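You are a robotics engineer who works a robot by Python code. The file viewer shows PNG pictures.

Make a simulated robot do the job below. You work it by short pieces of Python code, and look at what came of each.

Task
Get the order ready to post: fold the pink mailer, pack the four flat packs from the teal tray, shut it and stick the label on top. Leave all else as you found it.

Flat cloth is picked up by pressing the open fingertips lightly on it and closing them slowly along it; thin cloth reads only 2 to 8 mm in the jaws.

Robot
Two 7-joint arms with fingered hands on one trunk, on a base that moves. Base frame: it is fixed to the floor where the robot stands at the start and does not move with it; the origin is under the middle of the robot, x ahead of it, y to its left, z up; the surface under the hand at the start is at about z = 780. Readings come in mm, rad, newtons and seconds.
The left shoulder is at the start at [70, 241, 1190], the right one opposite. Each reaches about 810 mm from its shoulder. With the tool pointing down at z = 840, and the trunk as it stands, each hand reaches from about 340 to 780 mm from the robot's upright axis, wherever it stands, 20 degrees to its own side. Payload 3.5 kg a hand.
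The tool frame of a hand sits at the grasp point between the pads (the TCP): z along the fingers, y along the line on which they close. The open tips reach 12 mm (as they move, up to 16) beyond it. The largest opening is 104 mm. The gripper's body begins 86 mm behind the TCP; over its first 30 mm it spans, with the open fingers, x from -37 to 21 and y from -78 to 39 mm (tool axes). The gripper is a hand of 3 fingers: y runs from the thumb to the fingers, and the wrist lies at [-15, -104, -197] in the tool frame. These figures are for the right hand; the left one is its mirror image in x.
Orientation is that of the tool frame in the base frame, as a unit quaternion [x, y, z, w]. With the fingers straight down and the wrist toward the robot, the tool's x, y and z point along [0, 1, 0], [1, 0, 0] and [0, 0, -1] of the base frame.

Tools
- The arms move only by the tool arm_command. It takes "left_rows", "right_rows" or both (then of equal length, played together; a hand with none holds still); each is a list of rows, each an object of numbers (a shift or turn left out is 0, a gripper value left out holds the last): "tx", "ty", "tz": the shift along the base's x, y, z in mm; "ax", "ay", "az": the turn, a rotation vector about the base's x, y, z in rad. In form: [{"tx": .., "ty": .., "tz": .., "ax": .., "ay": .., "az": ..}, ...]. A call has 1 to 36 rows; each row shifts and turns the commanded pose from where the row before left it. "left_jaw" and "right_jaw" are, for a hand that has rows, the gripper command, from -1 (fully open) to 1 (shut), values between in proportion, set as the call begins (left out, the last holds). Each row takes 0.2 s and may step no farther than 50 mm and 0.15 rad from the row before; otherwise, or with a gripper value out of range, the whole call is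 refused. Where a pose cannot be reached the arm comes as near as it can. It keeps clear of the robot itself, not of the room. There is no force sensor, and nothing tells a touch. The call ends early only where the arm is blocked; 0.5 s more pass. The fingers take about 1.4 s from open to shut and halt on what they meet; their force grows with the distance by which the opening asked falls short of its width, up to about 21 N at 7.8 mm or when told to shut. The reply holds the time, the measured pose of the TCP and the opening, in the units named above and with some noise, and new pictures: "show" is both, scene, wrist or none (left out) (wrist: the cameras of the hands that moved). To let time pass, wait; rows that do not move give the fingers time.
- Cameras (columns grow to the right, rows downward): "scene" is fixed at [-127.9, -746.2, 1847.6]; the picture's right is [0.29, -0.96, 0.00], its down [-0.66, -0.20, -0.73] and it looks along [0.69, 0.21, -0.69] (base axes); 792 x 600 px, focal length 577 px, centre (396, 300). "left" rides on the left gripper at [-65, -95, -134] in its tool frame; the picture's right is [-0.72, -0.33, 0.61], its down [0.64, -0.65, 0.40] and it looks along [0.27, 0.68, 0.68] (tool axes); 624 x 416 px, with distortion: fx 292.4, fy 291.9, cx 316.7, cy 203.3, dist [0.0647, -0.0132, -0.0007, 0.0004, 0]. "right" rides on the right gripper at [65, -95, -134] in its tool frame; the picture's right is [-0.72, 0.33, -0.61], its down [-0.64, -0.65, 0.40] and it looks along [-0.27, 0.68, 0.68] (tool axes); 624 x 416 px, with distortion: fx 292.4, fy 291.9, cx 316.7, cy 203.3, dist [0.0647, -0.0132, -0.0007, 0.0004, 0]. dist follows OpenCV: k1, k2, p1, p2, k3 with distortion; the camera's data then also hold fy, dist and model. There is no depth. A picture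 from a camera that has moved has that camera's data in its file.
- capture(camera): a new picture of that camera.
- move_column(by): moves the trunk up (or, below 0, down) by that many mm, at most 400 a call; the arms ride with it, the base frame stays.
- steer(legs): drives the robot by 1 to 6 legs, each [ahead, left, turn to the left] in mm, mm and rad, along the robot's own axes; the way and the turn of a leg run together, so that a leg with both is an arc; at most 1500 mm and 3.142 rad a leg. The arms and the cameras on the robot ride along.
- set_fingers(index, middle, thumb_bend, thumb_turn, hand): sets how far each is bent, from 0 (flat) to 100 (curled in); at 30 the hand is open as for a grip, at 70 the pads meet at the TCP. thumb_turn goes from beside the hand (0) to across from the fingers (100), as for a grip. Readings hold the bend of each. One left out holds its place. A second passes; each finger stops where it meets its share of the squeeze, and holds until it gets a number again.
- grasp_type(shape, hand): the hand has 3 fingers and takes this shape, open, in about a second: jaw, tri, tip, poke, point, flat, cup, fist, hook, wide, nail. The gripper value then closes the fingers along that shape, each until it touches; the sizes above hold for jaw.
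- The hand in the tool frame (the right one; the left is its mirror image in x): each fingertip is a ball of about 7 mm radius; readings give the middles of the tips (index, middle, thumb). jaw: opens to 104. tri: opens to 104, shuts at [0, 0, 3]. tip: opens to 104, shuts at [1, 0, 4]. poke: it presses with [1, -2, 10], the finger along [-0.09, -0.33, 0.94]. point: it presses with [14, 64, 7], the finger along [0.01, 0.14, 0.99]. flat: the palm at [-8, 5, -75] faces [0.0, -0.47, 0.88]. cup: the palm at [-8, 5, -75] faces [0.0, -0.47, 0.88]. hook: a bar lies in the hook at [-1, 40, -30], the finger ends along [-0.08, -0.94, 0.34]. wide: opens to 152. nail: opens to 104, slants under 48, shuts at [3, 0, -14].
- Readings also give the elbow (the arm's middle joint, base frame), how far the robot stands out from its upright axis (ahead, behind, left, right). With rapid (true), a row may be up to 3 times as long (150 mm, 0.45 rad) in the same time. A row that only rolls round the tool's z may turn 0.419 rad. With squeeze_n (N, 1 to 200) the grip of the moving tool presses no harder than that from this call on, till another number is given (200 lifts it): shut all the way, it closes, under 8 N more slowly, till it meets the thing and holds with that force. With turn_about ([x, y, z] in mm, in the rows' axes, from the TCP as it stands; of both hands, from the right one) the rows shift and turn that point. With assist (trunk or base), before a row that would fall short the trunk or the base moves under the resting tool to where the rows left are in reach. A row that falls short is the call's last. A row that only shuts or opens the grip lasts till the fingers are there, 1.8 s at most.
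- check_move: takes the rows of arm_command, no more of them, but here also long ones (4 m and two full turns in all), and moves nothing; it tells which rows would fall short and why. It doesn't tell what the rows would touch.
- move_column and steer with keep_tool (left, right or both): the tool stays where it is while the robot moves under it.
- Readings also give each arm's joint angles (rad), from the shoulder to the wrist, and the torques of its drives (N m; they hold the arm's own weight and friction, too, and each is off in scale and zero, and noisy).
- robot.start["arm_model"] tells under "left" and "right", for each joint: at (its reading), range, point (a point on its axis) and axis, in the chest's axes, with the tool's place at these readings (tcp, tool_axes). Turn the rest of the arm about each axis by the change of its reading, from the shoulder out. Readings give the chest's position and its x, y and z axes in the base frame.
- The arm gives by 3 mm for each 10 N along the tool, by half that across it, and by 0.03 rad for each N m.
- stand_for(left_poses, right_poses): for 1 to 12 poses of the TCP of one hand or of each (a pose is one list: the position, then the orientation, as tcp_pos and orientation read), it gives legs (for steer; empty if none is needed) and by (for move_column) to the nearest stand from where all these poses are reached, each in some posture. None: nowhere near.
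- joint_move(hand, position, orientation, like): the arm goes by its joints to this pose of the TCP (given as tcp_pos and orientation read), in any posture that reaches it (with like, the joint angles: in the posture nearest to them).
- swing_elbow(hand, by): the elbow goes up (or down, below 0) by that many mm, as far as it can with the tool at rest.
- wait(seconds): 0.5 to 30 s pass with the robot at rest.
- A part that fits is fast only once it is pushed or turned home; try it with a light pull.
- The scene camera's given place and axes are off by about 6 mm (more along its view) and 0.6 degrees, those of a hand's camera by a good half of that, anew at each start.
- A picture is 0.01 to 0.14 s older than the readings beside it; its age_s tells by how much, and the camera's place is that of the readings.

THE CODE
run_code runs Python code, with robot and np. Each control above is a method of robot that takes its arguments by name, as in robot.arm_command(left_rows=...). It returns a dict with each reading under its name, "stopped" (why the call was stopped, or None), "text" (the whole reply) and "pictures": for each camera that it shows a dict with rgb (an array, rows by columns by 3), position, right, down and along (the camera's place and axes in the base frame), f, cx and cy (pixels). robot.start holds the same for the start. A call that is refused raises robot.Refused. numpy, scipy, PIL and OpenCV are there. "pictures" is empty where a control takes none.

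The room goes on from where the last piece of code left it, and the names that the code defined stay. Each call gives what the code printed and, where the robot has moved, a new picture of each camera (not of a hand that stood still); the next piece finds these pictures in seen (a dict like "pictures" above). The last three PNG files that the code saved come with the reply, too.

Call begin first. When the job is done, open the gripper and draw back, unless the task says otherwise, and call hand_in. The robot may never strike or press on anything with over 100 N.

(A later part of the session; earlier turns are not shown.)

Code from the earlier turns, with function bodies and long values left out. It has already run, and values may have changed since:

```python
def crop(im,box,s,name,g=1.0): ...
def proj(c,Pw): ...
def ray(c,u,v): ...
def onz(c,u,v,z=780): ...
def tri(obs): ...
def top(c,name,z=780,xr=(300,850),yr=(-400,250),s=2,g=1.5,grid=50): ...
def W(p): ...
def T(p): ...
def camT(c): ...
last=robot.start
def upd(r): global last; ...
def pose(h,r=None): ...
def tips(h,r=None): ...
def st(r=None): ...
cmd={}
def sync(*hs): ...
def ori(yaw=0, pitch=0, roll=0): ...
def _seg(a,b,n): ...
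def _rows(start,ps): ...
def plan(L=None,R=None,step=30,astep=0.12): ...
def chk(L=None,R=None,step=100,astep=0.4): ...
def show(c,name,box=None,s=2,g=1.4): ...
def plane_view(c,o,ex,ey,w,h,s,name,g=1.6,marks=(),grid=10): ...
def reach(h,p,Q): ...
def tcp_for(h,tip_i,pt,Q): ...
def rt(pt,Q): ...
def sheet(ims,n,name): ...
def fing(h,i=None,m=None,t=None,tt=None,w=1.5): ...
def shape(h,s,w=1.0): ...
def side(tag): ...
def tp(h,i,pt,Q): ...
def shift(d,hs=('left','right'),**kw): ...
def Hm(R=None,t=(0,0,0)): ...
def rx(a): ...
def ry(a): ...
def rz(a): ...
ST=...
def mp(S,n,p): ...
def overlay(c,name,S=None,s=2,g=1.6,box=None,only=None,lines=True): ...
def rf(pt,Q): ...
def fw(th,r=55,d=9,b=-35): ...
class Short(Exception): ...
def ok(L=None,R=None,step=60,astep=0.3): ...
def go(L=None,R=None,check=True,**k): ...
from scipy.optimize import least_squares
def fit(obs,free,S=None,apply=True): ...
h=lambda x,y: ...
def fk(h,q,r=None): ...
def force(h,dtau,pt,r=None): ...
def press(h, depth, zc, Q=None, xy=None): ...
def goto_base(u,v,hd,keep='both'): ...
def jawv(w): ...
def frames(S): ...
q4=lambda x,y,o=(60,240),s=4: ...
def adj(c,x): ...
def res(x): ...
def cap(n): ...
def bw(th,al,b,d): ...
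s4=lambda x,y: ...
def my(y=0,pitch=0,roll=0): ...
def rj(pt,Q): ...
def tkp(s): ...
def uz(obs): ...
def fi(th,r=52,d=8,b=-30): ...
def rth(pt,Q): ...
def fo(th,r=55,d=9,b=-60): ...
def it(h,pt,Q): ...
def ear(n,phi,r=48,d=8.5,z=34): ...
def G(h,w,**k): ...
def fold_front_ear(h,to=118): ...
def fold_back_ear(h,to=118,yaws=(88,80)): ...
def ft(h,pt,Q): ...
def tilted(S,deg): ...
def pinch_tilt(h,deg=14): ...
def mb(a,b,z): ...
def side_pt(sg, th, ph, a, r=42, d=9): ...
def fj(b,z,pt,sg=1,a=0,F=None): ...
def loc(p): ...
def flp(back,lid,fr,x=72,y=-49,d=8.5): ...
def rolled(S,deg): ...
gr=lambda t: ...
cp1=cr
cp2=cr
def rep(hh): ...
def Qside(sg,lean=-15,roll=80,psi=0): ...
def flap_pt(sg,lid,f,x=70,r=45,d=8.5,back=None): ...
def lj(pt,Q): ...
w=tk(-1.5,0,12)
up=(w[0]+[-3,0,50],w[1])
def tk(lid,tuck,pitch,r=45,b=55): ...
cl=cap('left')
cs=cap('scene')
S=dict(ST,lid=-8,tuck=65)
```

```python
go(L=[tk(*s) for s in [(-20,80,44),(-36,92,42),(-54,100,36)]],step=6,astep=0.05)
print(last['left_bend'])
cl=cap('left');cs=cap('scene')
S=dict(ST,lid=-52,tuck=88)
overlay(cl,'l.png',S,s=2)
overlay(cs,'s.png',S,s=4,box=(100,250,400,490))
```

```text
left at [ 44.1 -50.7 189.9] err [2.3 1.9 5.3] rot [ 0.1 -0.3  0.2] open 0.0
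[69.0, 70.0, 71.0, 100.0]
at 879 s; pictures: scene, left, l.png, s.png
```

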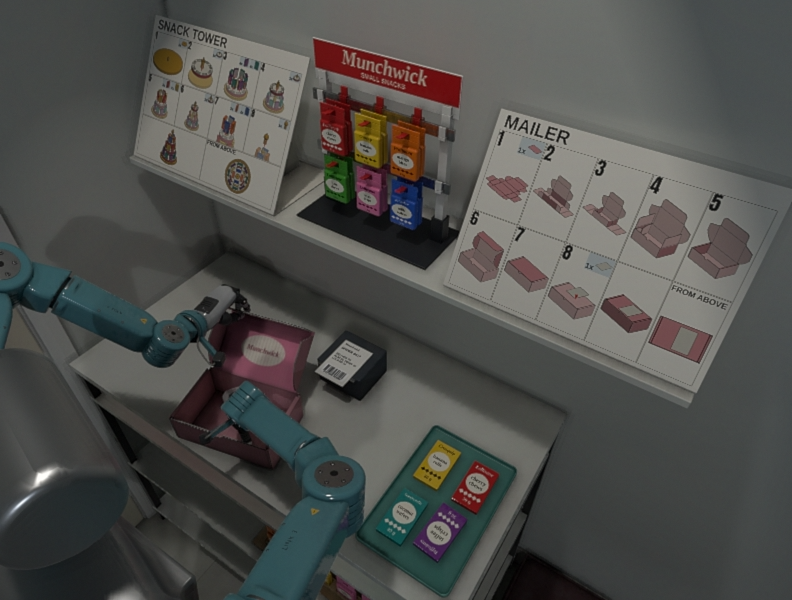

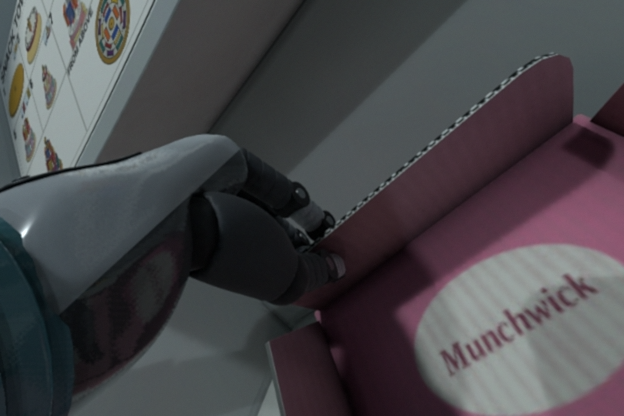

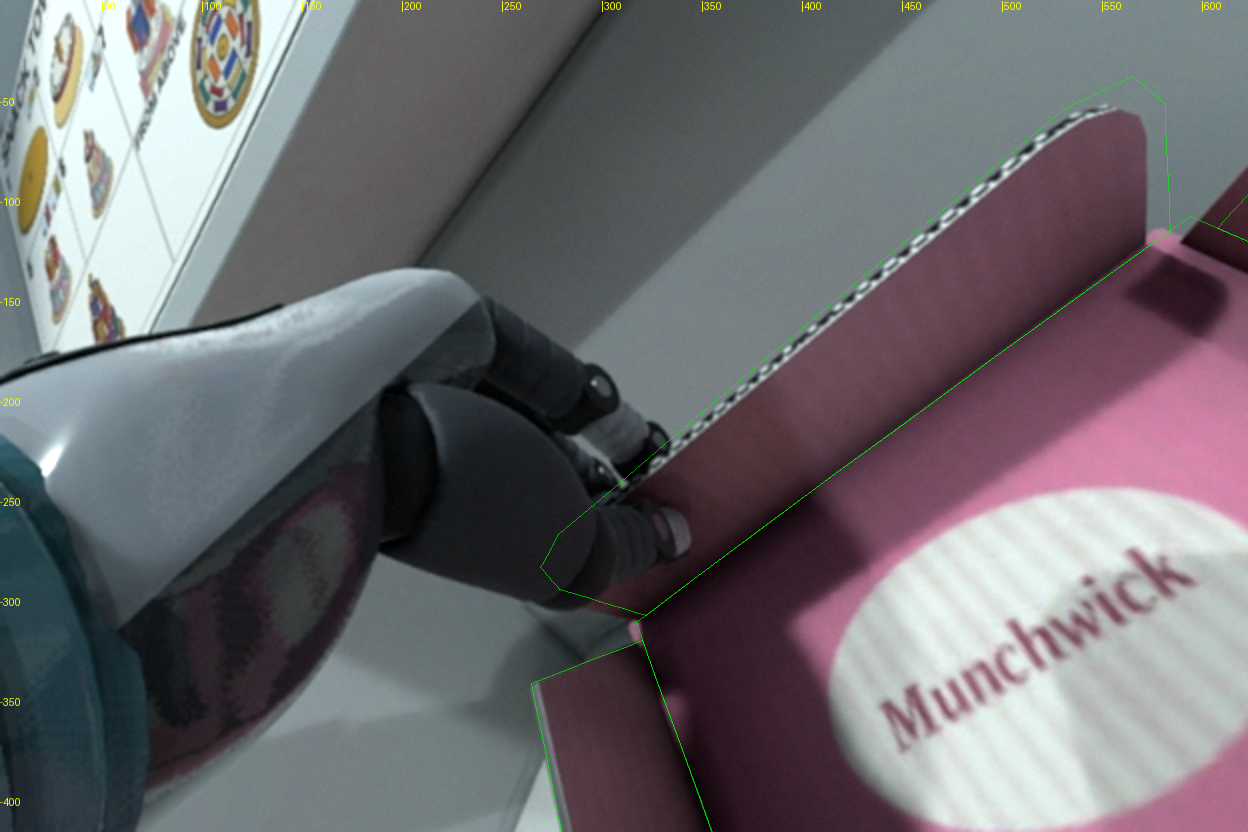

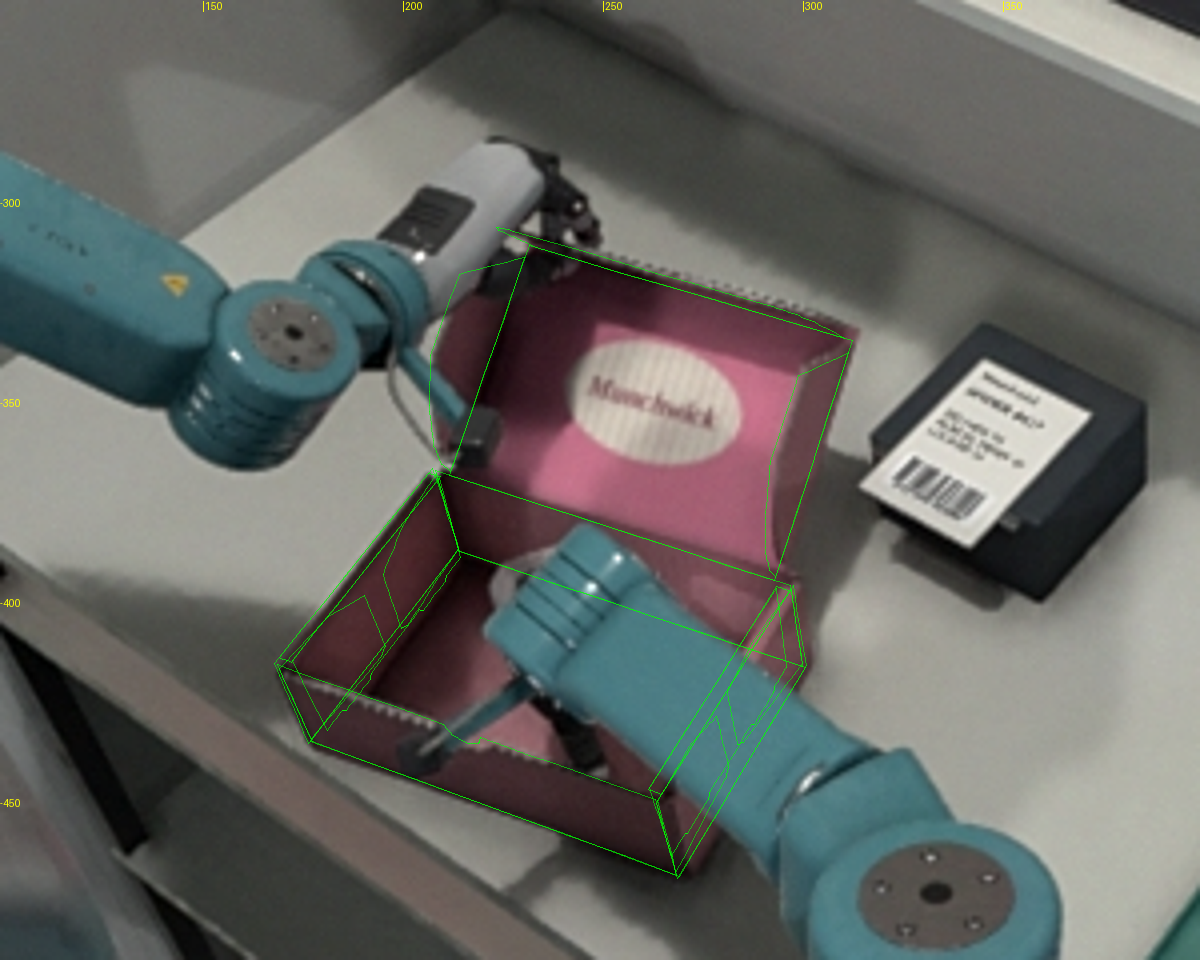

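```python
go(L=tk(-60,103,34),step=6,astep=0.05);upd(robot.wait(seconds=4))
go(L=tk(-38,68,32),step=8,astep=0.05)
go(L=cmd['left'],lj=jawv(45));upd(robot.wait(seconds=1.2))
p,Q=cmd['left'];go(L=(p-Q.apply([0,0,60]),Q),step=15)
cl=cap('left');cs=cap('scene')
S=dict(ST,lid=-38,tuck=66)
overlay(cl,'l.png',S,s=2)
overlay(cs,'s.png',S,s=4,box=(100,250,400,490))
```

```text
left at [ 52.7 -48.7 179.4] err [1.8 1.9 5.1] rot [ 0.1 -0.5 -0.3] open 0.0
  left at [ 25.6 -54.7 220.9] err [-1.1  1.2  1.2] rot [ 0.2  0.1 -0.4] open 0.0
  left at [ 26.1 -54.7 221.1] err [-0.6  1.1  1.4] rot [ 0.3  0.1 -0.3] open 43.7
  left at [ -3.4 -63.4 273.6] err [ 1.  -0.8  3. ] rot [ 0.3  0.1 -0.3] open 43.6
at 890 s; pictures: scene, left, l.png, s.png
```

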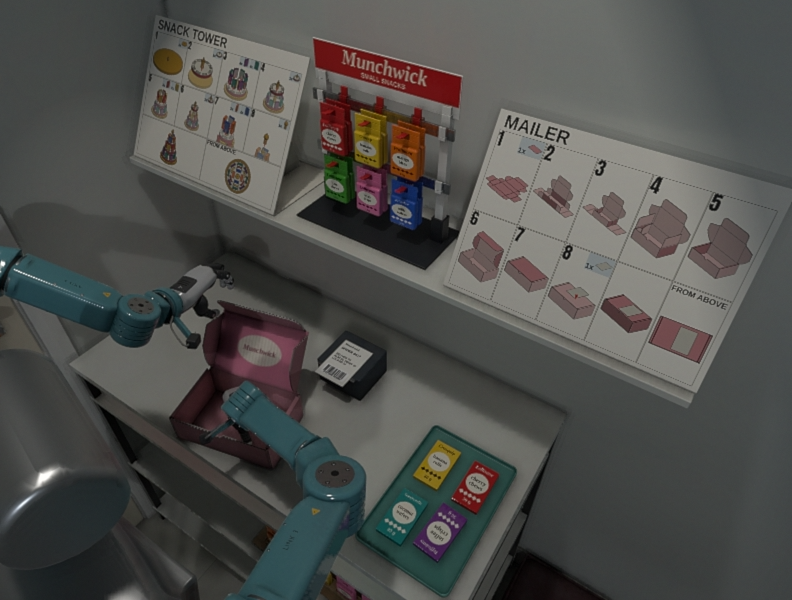

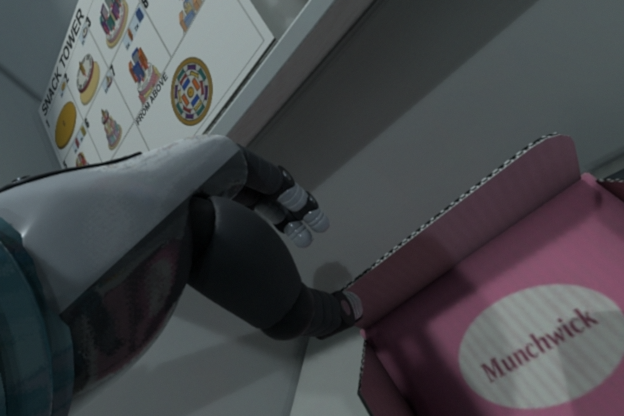

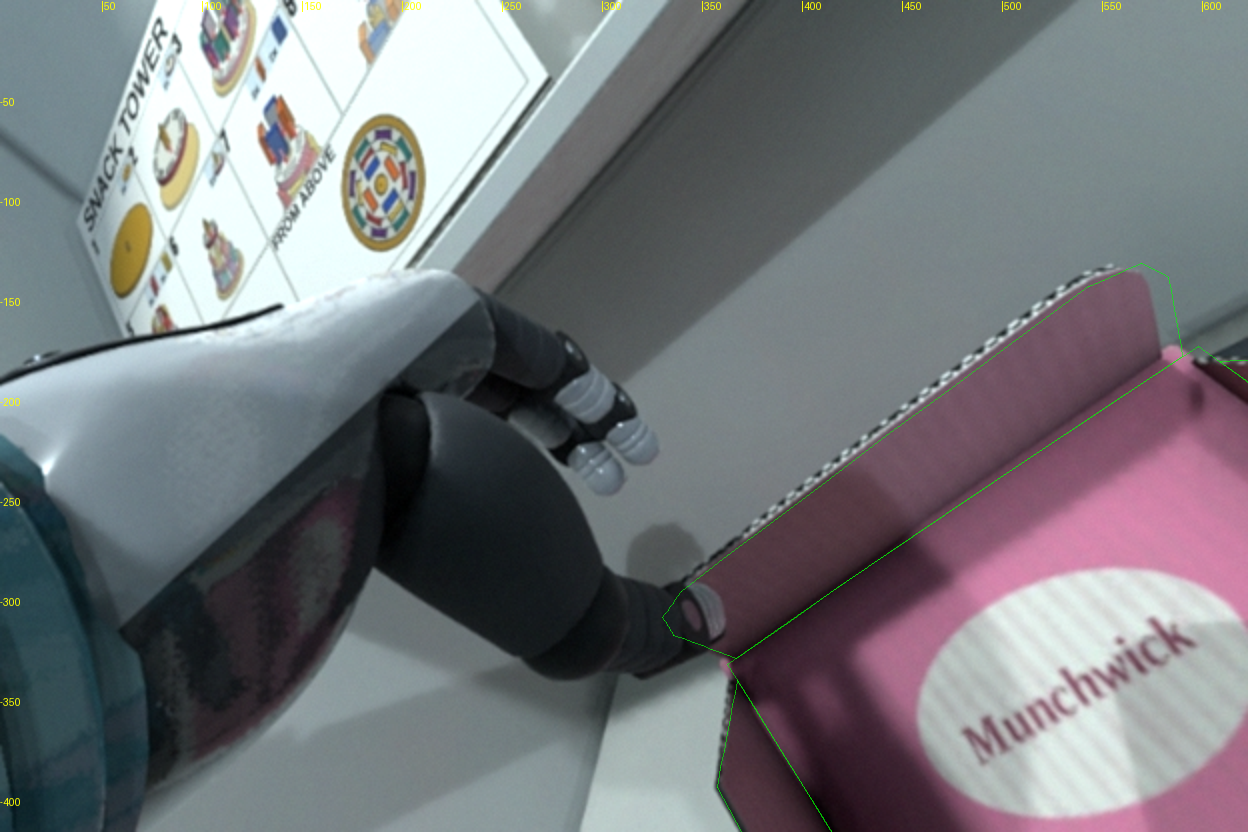

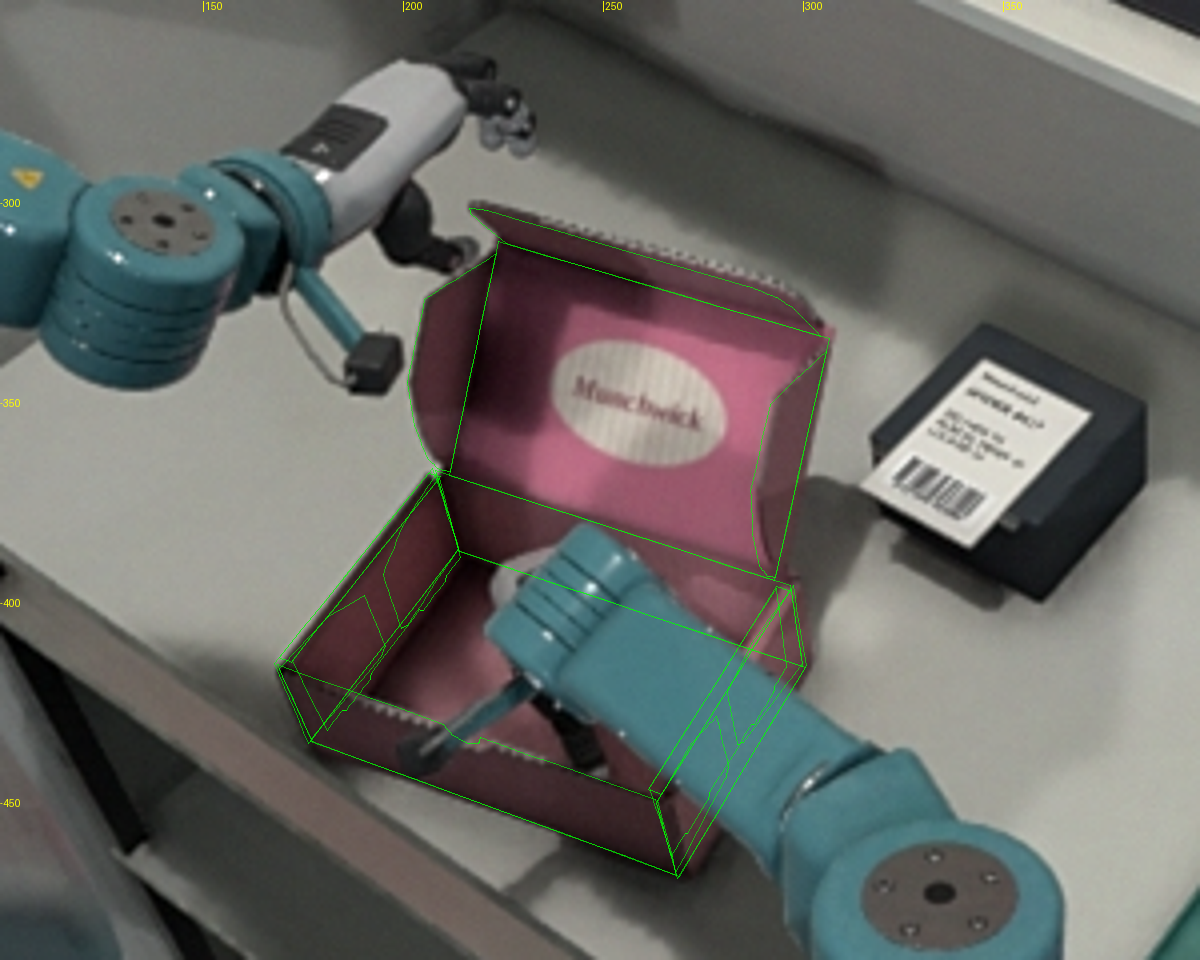

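```python
ST.update(lid=-38,tuck=65)
go(L=(mb(-10,200,250),my(-40,pitch=10)),step=25)
print(T(last['left_elbow']))
go(R=(cmd['right'][0]+[0,0,130],None),step=20);sync('right')
go(R=[(np.array([-120,-400,170.]),ori(60)),(np.array([-60,-620,130.]),ori(75,pitch=-10))],step=30)
cq1=cap('right');cs=cap('scene')
go(R=(np.array([-90,-620,150.]),ori(40,pitch=-10)),step=30)
cq2=cap('right')
overlay(cq1,'q1.png',ST,s=2,lines=False)
overlay(cq2,'q2.png',ST,s=2,lines=False)
st()
```

```text
left at [-142.6   54.7  249.3] err [ 0.4 -0.9 -0.7] rot [ 0.2 -0.1 -0.3] open 43.6
[-525.3  201.4  452.3]
  right at [ -97.3 -152.7  133.6] err [ 0.9 -3.1 -1. ] rot [-0.1  0.1  0.1] open 68.4
  right at [ -62.7 -619.7  132.3] err [-2.7  0.3  2.3] rot [ 0.2 -0.1 -0.1] open 68.4
  right at [ -91.  -619.5  151.4] err [-1.   0.5  1.4] rot [-0.1 -0.4 -0.5] open 68.4
t 899.2 stopped None robot [-586. -327.] -15.2 chest [-520.8 -327.9  370.9]
left [-140.9   56.   249.6] y [0.87, -0.46, 0.17] z [0.15, -0.08, -0.99] jaw open 43.6 elb [-524.5  201.2  455.8] q [0.71, 1.91, -0.53, 2.11, 2.0, -0.64, -0.23]
   tips [[-117.9, 37.4, 250.6], [-110.1, 51.8, 250.8], [-166.5, 69.4, 241.5]] bend [53.0, 53.0, 53.0, 100.0]
right [ -91.  -619.5  151.4] y [0.76, 0.63, -0.17] z [-0.13, -0.11, -0.99] jaw open 68.4 elb [-359.7 -839.1  351.5] q [1.63, 1.19, -1.44, 1.92, 1.51, -1.13, 0.04]
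   tips [[-63.6, -588.8, 140.5], [-52.0, -602.0, 140.6], [-123.9, -647.1, 156.2]] bend [43.0, 43.0, 44.0, 99.0]
at 899 s; pictures: scene, right, left, q1.png, q2.png
```

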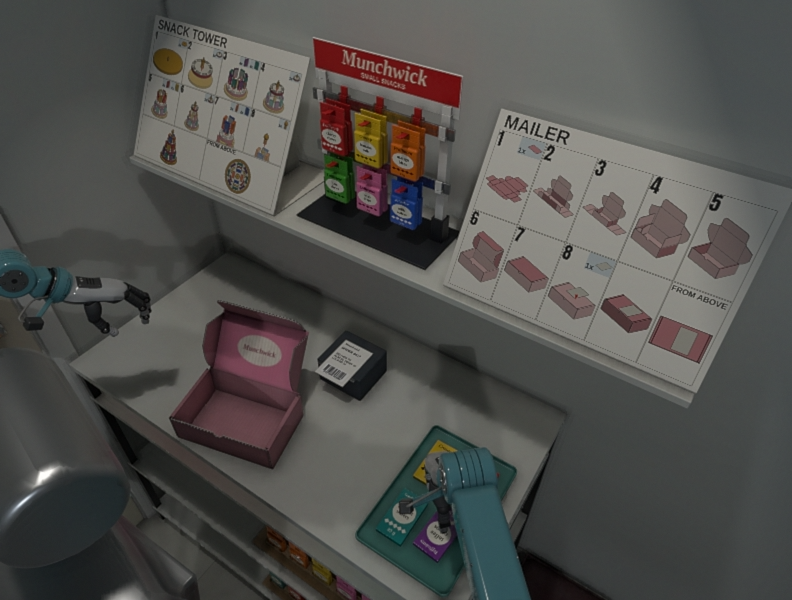

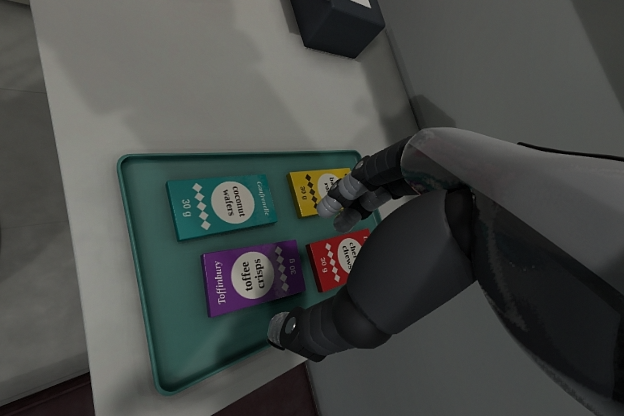

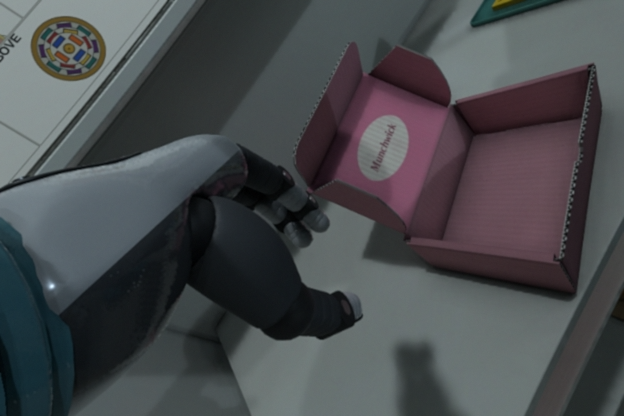

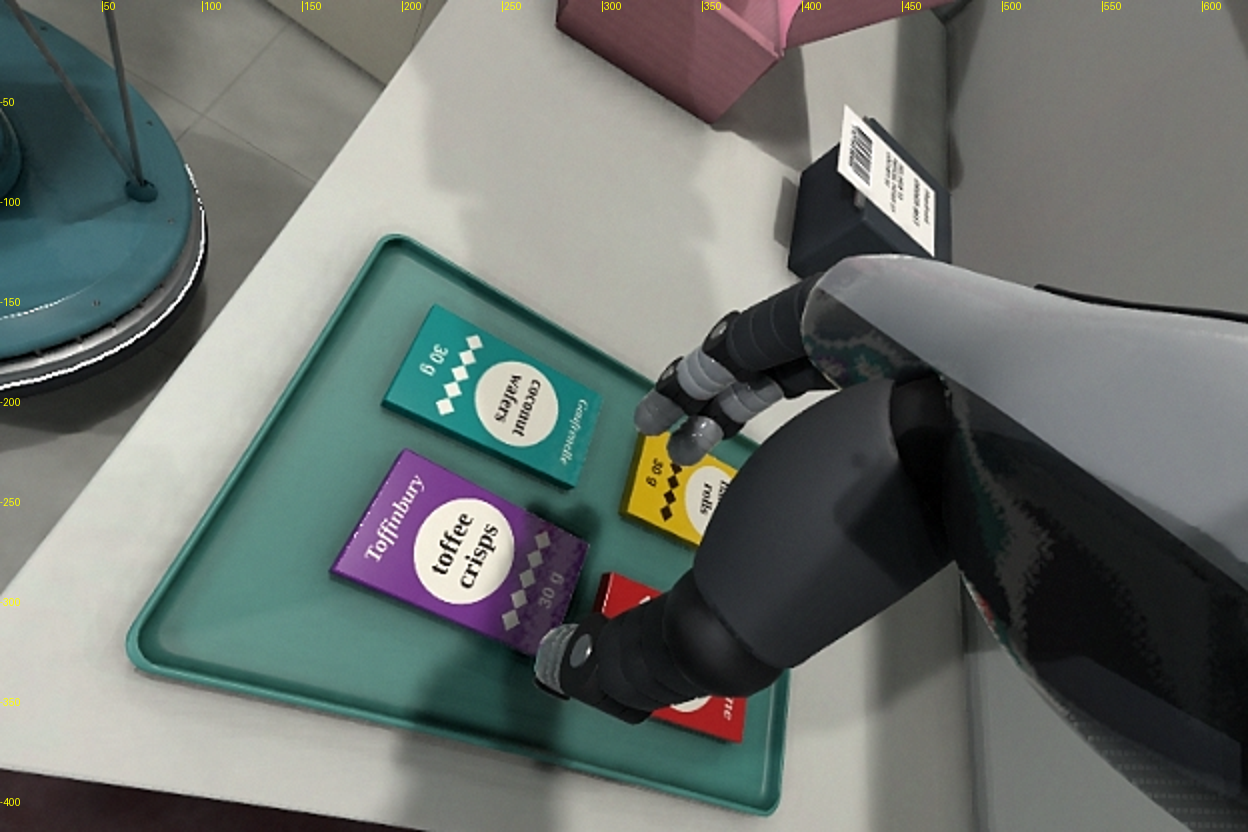

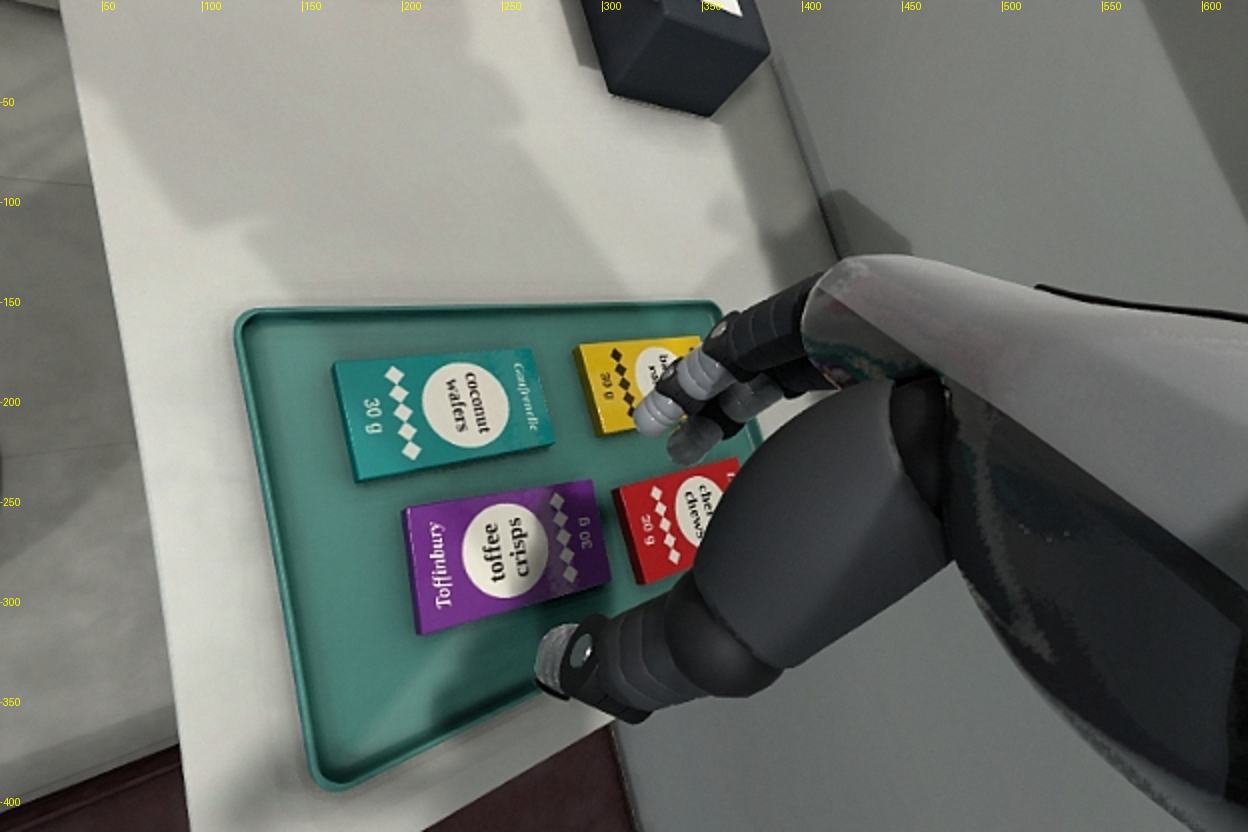

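```python
CN={'FL':(-1,1),'BL':(1,1),'BR':(1,-1),'FR':(-1,-1)}
PO={'teal':[(cq1,'FL',434,305),(cq1,'BL',603,397),(cq1,'BR',573,485),(cq1,'FR',383,402),(cq2,'FL',336,362),(cq2,'BL',531,349),(cq2,'BR',554,442),(cq2,'FR',359,479),(cp1,'FL',444,372),(cp1,'BL',619,498),(cp1,'FR',365,467),(cp2,'FL',525,366),(cp2,'BL',746,542),(cp2,'BR',735,699),(cp2,'FR',425,508)],
'purple':[(cq1,'FL',407,450),(cq1,'BL',589,542),(cq1,'FR',332,568),(cq2,'FL',408,508),(cq2,'BL',592,480),(cq2,'BR',611,579),(cq2,'FR',421,632),(cp1,'FL',389,527),(cp1,'BL',606,685),(cp1,'FR',251,690),(cp2,'FL',468,596)],
'yellow':[(cq1,'FR',624,511),(cq2,'FL',579,345),(cq2,'BL',700,336),(cq2,'FR',604,433),(cp1,'FL',669,540),(cp1,'BL',805,645),(cp1,'BR',807,749),(cp1,'FR',641,646),(cp2,'FL',808,595)],
'red':[(cq1,'FL',610,573),(cq1,'BR',742,741),(cq2,'FL',620,489),(cq2,'BL',738,458),(cq2,'FR',646,583),(cp1,'FL',634,730)]}
def corner(x,k):
    cu,cv,yw,Lh,Wd,z=x;c,s=np.cos(np.radians(yw)),np.sin(np.radians(yw));a,b=CN[k][0]*Lh/2,CN[k][1]*Wd/2
    return np.array([cu+c*a-s*b,cv+s*a+c*b,z])
PK={}
for n,ob in PO.items():
    r=least_squares(lambda x:np.concatenate([proj(c,corner(x,k))-np.array(h(px,py)) for c,k,px,py in ob]),[0,-580,0,100,57,15],loss='soft_l1',f_scale=2)
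    PK[n]=r.x;print(n,r.x.round(1),'rms',np.sqrt((r.fun**2).mean()).round(2))
# tray rim corners
def tri2(*obs):
    r=least_squares(lambda x:np.concatenate([proj(c,x)-np.array(p) for c,p in obs]),[0,-550,10]);return r.x.round(1),np.abs(r.fun).max().round(1)
print('rim FL',tri2((cq1,h(394,237)),(cq2,h(243,315)),(cp1,h(400,298)),(cp2,h(465,267))))
print('rim FR',tri2((cq1,h(131,655)),(cq2,h(327,786))))
print('teal FR bottom',tri2((cp2,h(422,522)),(cp1,h(364,476))))
```

```text
teal [ -77.1 -543.9    0.    99.5   56.4   15.3] rms 1.62
purple [ -62.8 -619.4   -5.6  100.3   57.4   12.3] rms 1.57
yellow [  55.2 -546.5   -1.1  101.5   54.5   15.9] rms 1.3
red [  53.9 -633.6   -0.5   99.9   53.6   15.8] rms 0.44
rim FL (array([-157.4, -489.4,   10.4]), np.float64(2.5))
rim FR (array([-158.8, -683. ,    9.9]), np.float64(1.3))
teal FR bottom (array([-127.4, -580.3,   19.6]), np.float64(0.3))
at 899 s; pictures: none, as the robot has not moved
```

```python
r=least_squares(lambda x:np.concatenate([proj(c,corner(list(x)+[15.5],k))-np.array(h(px,py)) for c,k,px,py in PO['purple']]),[0,-580,0,100,57],loss='soft_l1',f_scale=2);PK['purple']=np.r_[r.x,15.5];print(PK['purple'].round(1))
upd(robot.swing_elbow(hand='left',by=-170));sync('left');print(T(last['left_elbow']))
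go(L=(mb(0,109,125),my(-90)),step=25,lj=jawv(45));print(T(last['left_elbow']))
go(L=(mb(0,109,40),my(-90)),step=15)
go(L=cmd['left'],lj=1);upd(robot.wait(seconds=1));print(last['left_opening'])
ST.update(u=-92,v=-240,yaw=0)
go(L=(mb(0,109,40),my(-90)),step=8,astep=0.03)
go(L=cmd['left'],lj=jawv(45));upd(robot.wait(seconds=1.2))
go(L=(cmd['left'][0]+[0,0,85],None),step=20)
go(L=(mb(-20,190,200),my(-60,pitch=5)),step=25);print(T(last['left_elbow']))
cl=cap('left');cs=cap('scene')
overlay(cl,'l.png',ST,s=2)
overlay(cs,'s.png',ST,s=4,box=(140,280,440,520))
```

```text
[ -64.  -620.2   -5.5   99.    56.3   15.5]
[-499.3  212.6  316.1]
  left at [-114.5  -31.8  127.7] err [-0.7 -0.6  2.7] rot [ 0.1  0.  -0.4] open 43.6
[-368.5  178.   393.7]
  left at [-113.2  -32.    42.2] err [ 0.6 -0.8  2.2] rot [ 0.  -0.  -0.2] open 43.6
  left at [-113.3  -32.    42.1] err [ 0.5 -0.8  2.1] rot [ 0.  -0.  -0.4] open 2.4
2.5
  left at [ -92.5 -132.4   42.3] err [-0.5 -1.4  2.3] rot [ 0.1  0.  -0.1] open 2.1
  left at [ -91.5 -131.9   42.5] err [ 0.5 -0.9  2.5] rot [ 0.  -0.1 -0.1] open 44.9
  left at [ -91.9 -129.6  128.6] err [0.1 1.4 3.6] rot [ 0.  -0.1 -0.1] open 45.1
  left at [-112.8  -49.6  203.5] err [-0.8  0.4  3.5] rot [-0.1  0.  -0.1] open 45.1
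[-403.5  196.1  410.4]
at 919 s; pictures: scene, left, l.png, s.png
```

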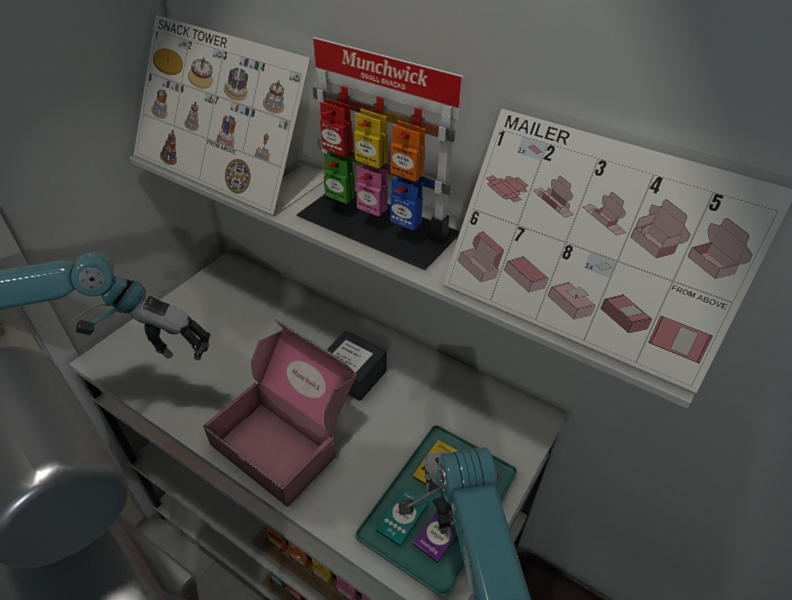

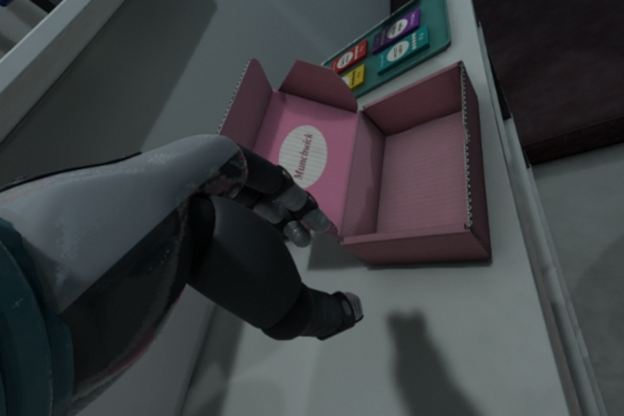

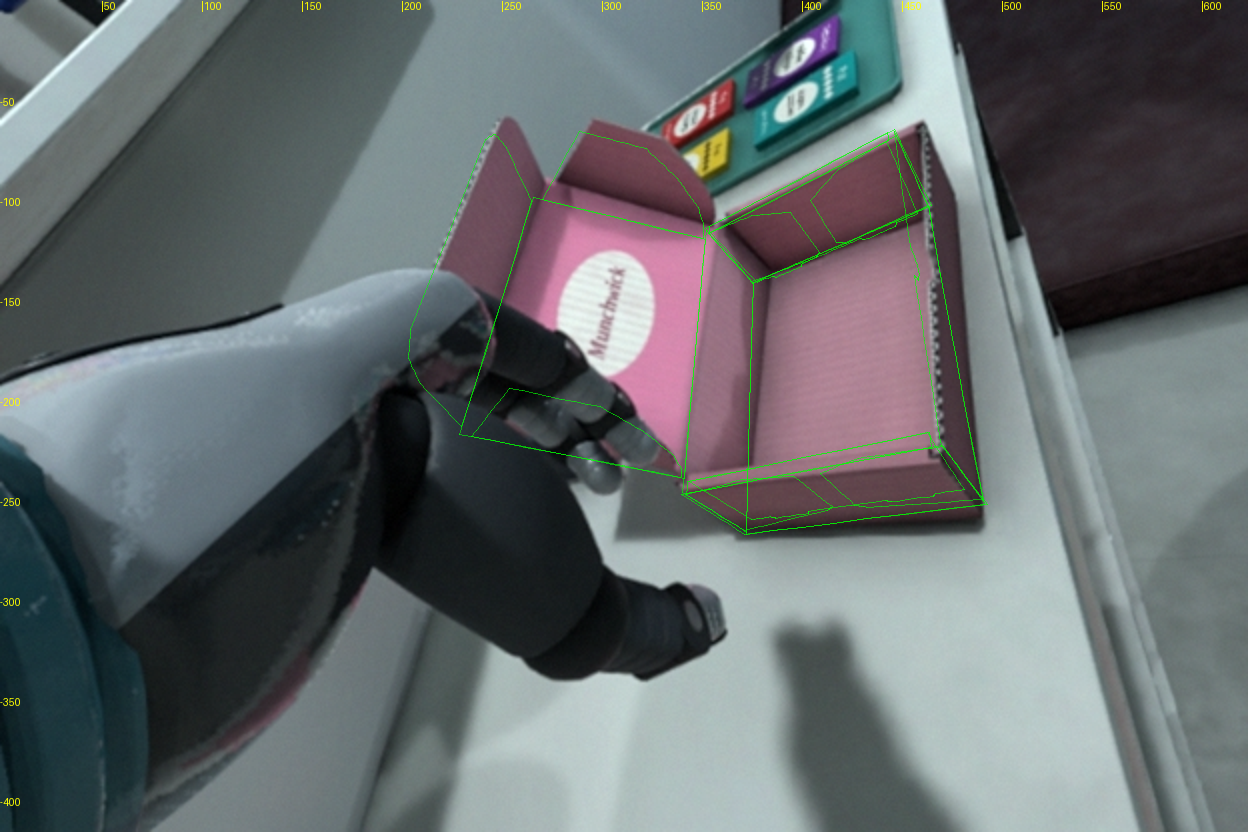

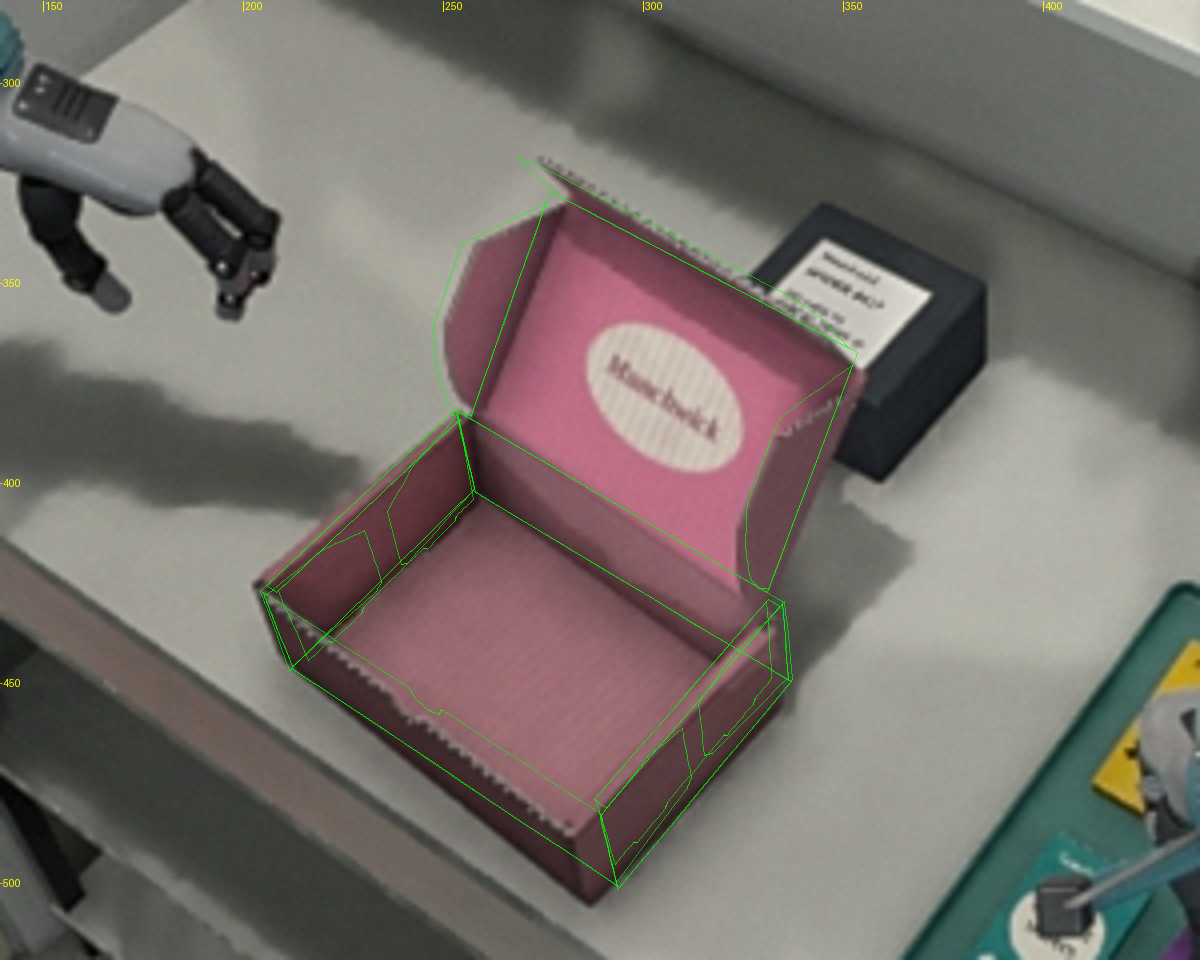

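```python
o=(140,280)
obs=[(cl,'front',(-71.5,111.5),h(939,452)),(cl,'front',(-71.5,-111.5),h(924,124)),(cl,'base',(-70.5,114),h(983,517)),(cl,'base',(70.5,114),h(737,533)),(cl,'back',(71,-111.5),h(714,212)),(cl,'back',(71,111.5),h(682,488)),(cl,'base',(68,-105,1.5),h(770,279)),
(cs,'front',(-71.5,111.5),q4(258,588,o,4)),(cs,'front',(-71.5,-111.5),q4(574,834,o,4)),(cs,'base',(-70.5,-114),q4(590,908,o,4)),(cs,'base',(-70.5,114),q4(282,665,o,4)),(cs,'base',(70.5,-114),q4(785,706,o,4))]
fit(obs,['u','v','yaw'])
goto_base(-538,-345,0,keep=None)
upd(robot.move_column(by=-50));sync();st()
def pack_pose(n,z,da=0):
    cu,cv,yw=PK[n][:3];return (np.array([cu+da*np.cos(np.radians(yw)),cv+da*np.sin(np.radians(yw)),z]),ori(90+yw))
for n,da in [('yellow',-8),('red',-10),('purple',10),('teal',0)]: print(n,reach('right',*pack_pose(n,16,da)))
for b in (45,-38): print(b,reach('right',mb(0,b,16),my(90)))
go(R=pack_pose('yellow',60,-8),rj=jawv(70),step=25)
cr=cap('right');overlay(cr,'r.png',ST,s=2,lines=False)
print(T(last['left_elbow']))
```

```text
{'u': -98.5, 'v': -239.6, 'yaw': -4.1} res [-0.3  1.  -2.   0.1  0.9 -0.4  3.3 -2.   4.3  3.3 -0.1 -1.2 -0.3 -0.7  0.1 -0.6 -1.1 -1.1  0.3 -0.2  0.6 -0.9 -0.5 -0. ]
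base None [-533.4 -351.8] -0.1 elbows [-357.5  175.1  412.2] [-312.3 -858.5  357.6]
t 922.0 stopped None robot [-533.3 -351.9] -15.6 chest [-456.6 -346.5  323.8]
left [-67.1 -68.7 154.4] y [0.49, -0.87, 0.08] z [0.04, -0.07, -1.0] jaw open 45.1 elb [-350.8  185.1  297.5] q [1.4, 1.36, -1.04, 2.01, 1.88, -1.07, -0.48]
   tips [[-57.6, -96.6, 152.8], [-42.4, -89.7, 153.2], [-82.0, -41.8, 148.6]] bend [53.0, 53.0, 52.0, 100.0]
right [ -43.1 -637.8  100.9] y [0.76, 0.63, -0.17] z [-0.13, -0.11, -0.98] jaw open 68.4 elb [-307.6 -857.7  252.2] q [1.19, 1.15, -0.85, 1.99, 1.39, -1.34, 0.04]
   tips [[-15.8, -607.0, 89.8], [-4.2, -620.2, 89.9], [-75.9, -665.4, 105.8]] bend [43.0, 43.0, 44.0, 99.0]
yellow (513, array([  60.3, -650.6,  213. ]))
red (528, array([  57.9, -737.7,  213. ]))
purple (426, array([ -49. , -726.1,  213. ]))
teal (395, array([ -62.1, -647.9,  213. ]))
45 (465, array([ -87.8, -299.5,  213. ]))
-38 (414, array([ -93.7, -382.3,  213. ]))
  right at [  48.4 -547.5   58.2] err [ 1.2 -1.2 -1.8] rot [ 0.2 -0.1 -0.2] open 68.4
[-350.8  185.1  297.5]
at 924 s; pictures: scene, right, left, r.png
```

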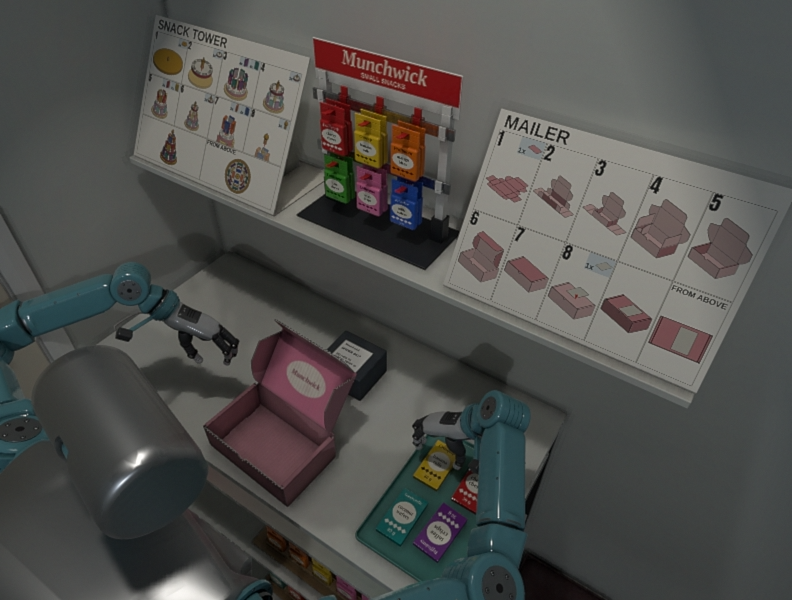

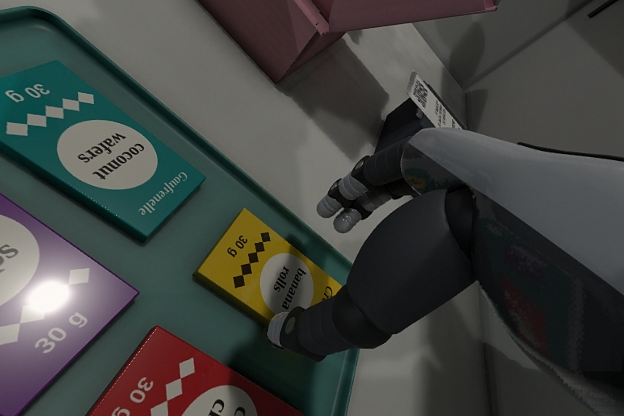

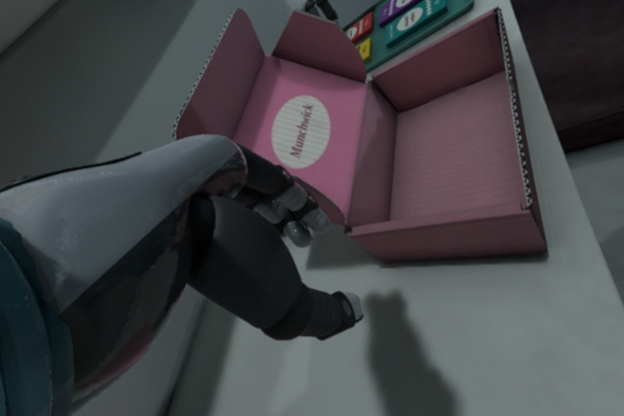

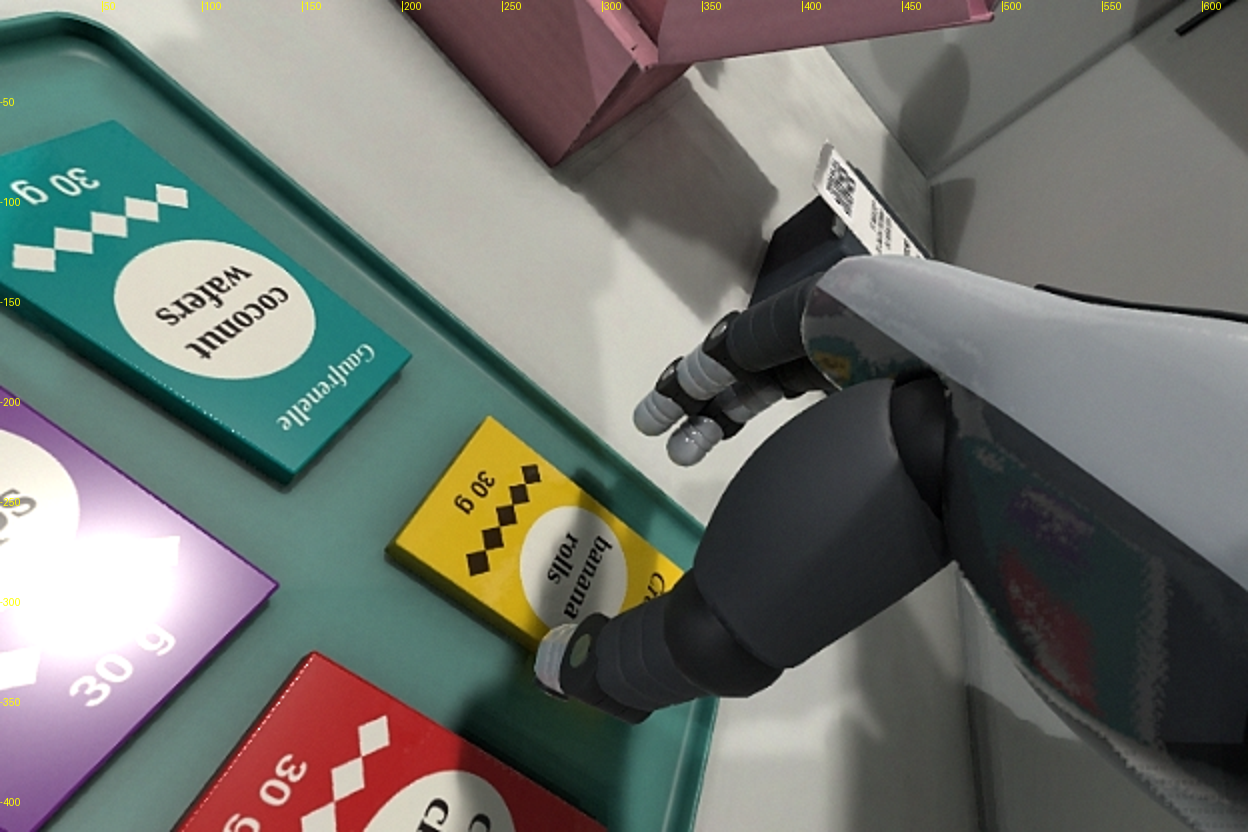

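```python
cq3=cr
PO['yellow']+=[(cq3,'FL',489,415),(cq3,'FR',391,541)];PO['teal']+=[(cq3,'FL',114,120),(cq3,'BL',411,355),(cq3,'BR',294,471)];PO['purple']+=[(cq3,'BL',280,583)];PO['red']+=[(cq3,'FL',314,651)]
for n,ob in PO.items():
    r=least_squares(lambda x:np.concatenate([proj(c,corner(x,k))-np.array(h(px,py)) for c,k,px,py in ob]),[0,-580,0,100,57,15],loss='soft_l1',f_scale=2)
    PK[n]=r.x;print(n,r.x.round(1),'rms',np.sqrt((r.fun**2).mean()).round(2))
def servo(hh,w,step=5):
    # go to pose, then take out the remaining position error once
    G(hh,w,step=step,quiet=True);e=pose(hh)[0]-w[0]
    if np.abs(e).max()>1.2: G(hh,(w[0]-e,w[1]),step=step,quiet=True)
    print('  servo',pose(hh)[0],'err',pose(hh)[0]-w[0])
def pick(n,da,op=67,z=16):
    go(R=pack_pose(n,45,da),rj=jawv(op),step=25,quiet=True);upd(robot.wait(seconds=0.5))
    w=pack_pose(n,36,da);go(R=w,quiet=True);e=pose('right')[0]-w[0]
    w=pack_pose(n,z,da);go(R=(w[0]-e,w[1]),step=6,quiet=True);print('down',pose('right')[0]-w[0],last['right_bend'],tips('right').round(1).tolist())
    go(R=cmd['right'],rj=1,squeeze_n=12,quiet=True);upd(robot.wait(seconds=0.8));print('grip',last['right_opening'],pose('right')[0]-w[0])
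    z0=pose('right')[0][2]
    go(R=(cmd['right'][0]+[0,0,45],None),step=8,quiet=True);print('lifted',last['right_opening'])
    return z0
zg=pick('yellow',-6)
cr=cap('right');overlay(cr,'r.png',ST,s=2,lines=False)
```

```text
teal [ -77.5 -544.1   -0.1   98.7   55.9   16.1] rms 1.69
purple [ -64.  -619.8   -5.2   98.6   56.6   14.8] rms 1.67
yellow [  54.1 -546.9   -1.5  100.9   54.5   17.1] rms 1.25
red [  53.5 -633.2   -0.8   99.9   54.2   16.2] rms 0.83
down [-1.3  0.7  0.2] [44.0, 44.0, 45.0, 99.0] [[41.6, -505.9, 13.2], [58.5, -505.7, 12.1], [45.4, -588.4, 12.0]]
grip 50.1 [-1.3  0.7  0.4]
lifted 50.1
at 931 s; pictures: scene, right, r.png
```

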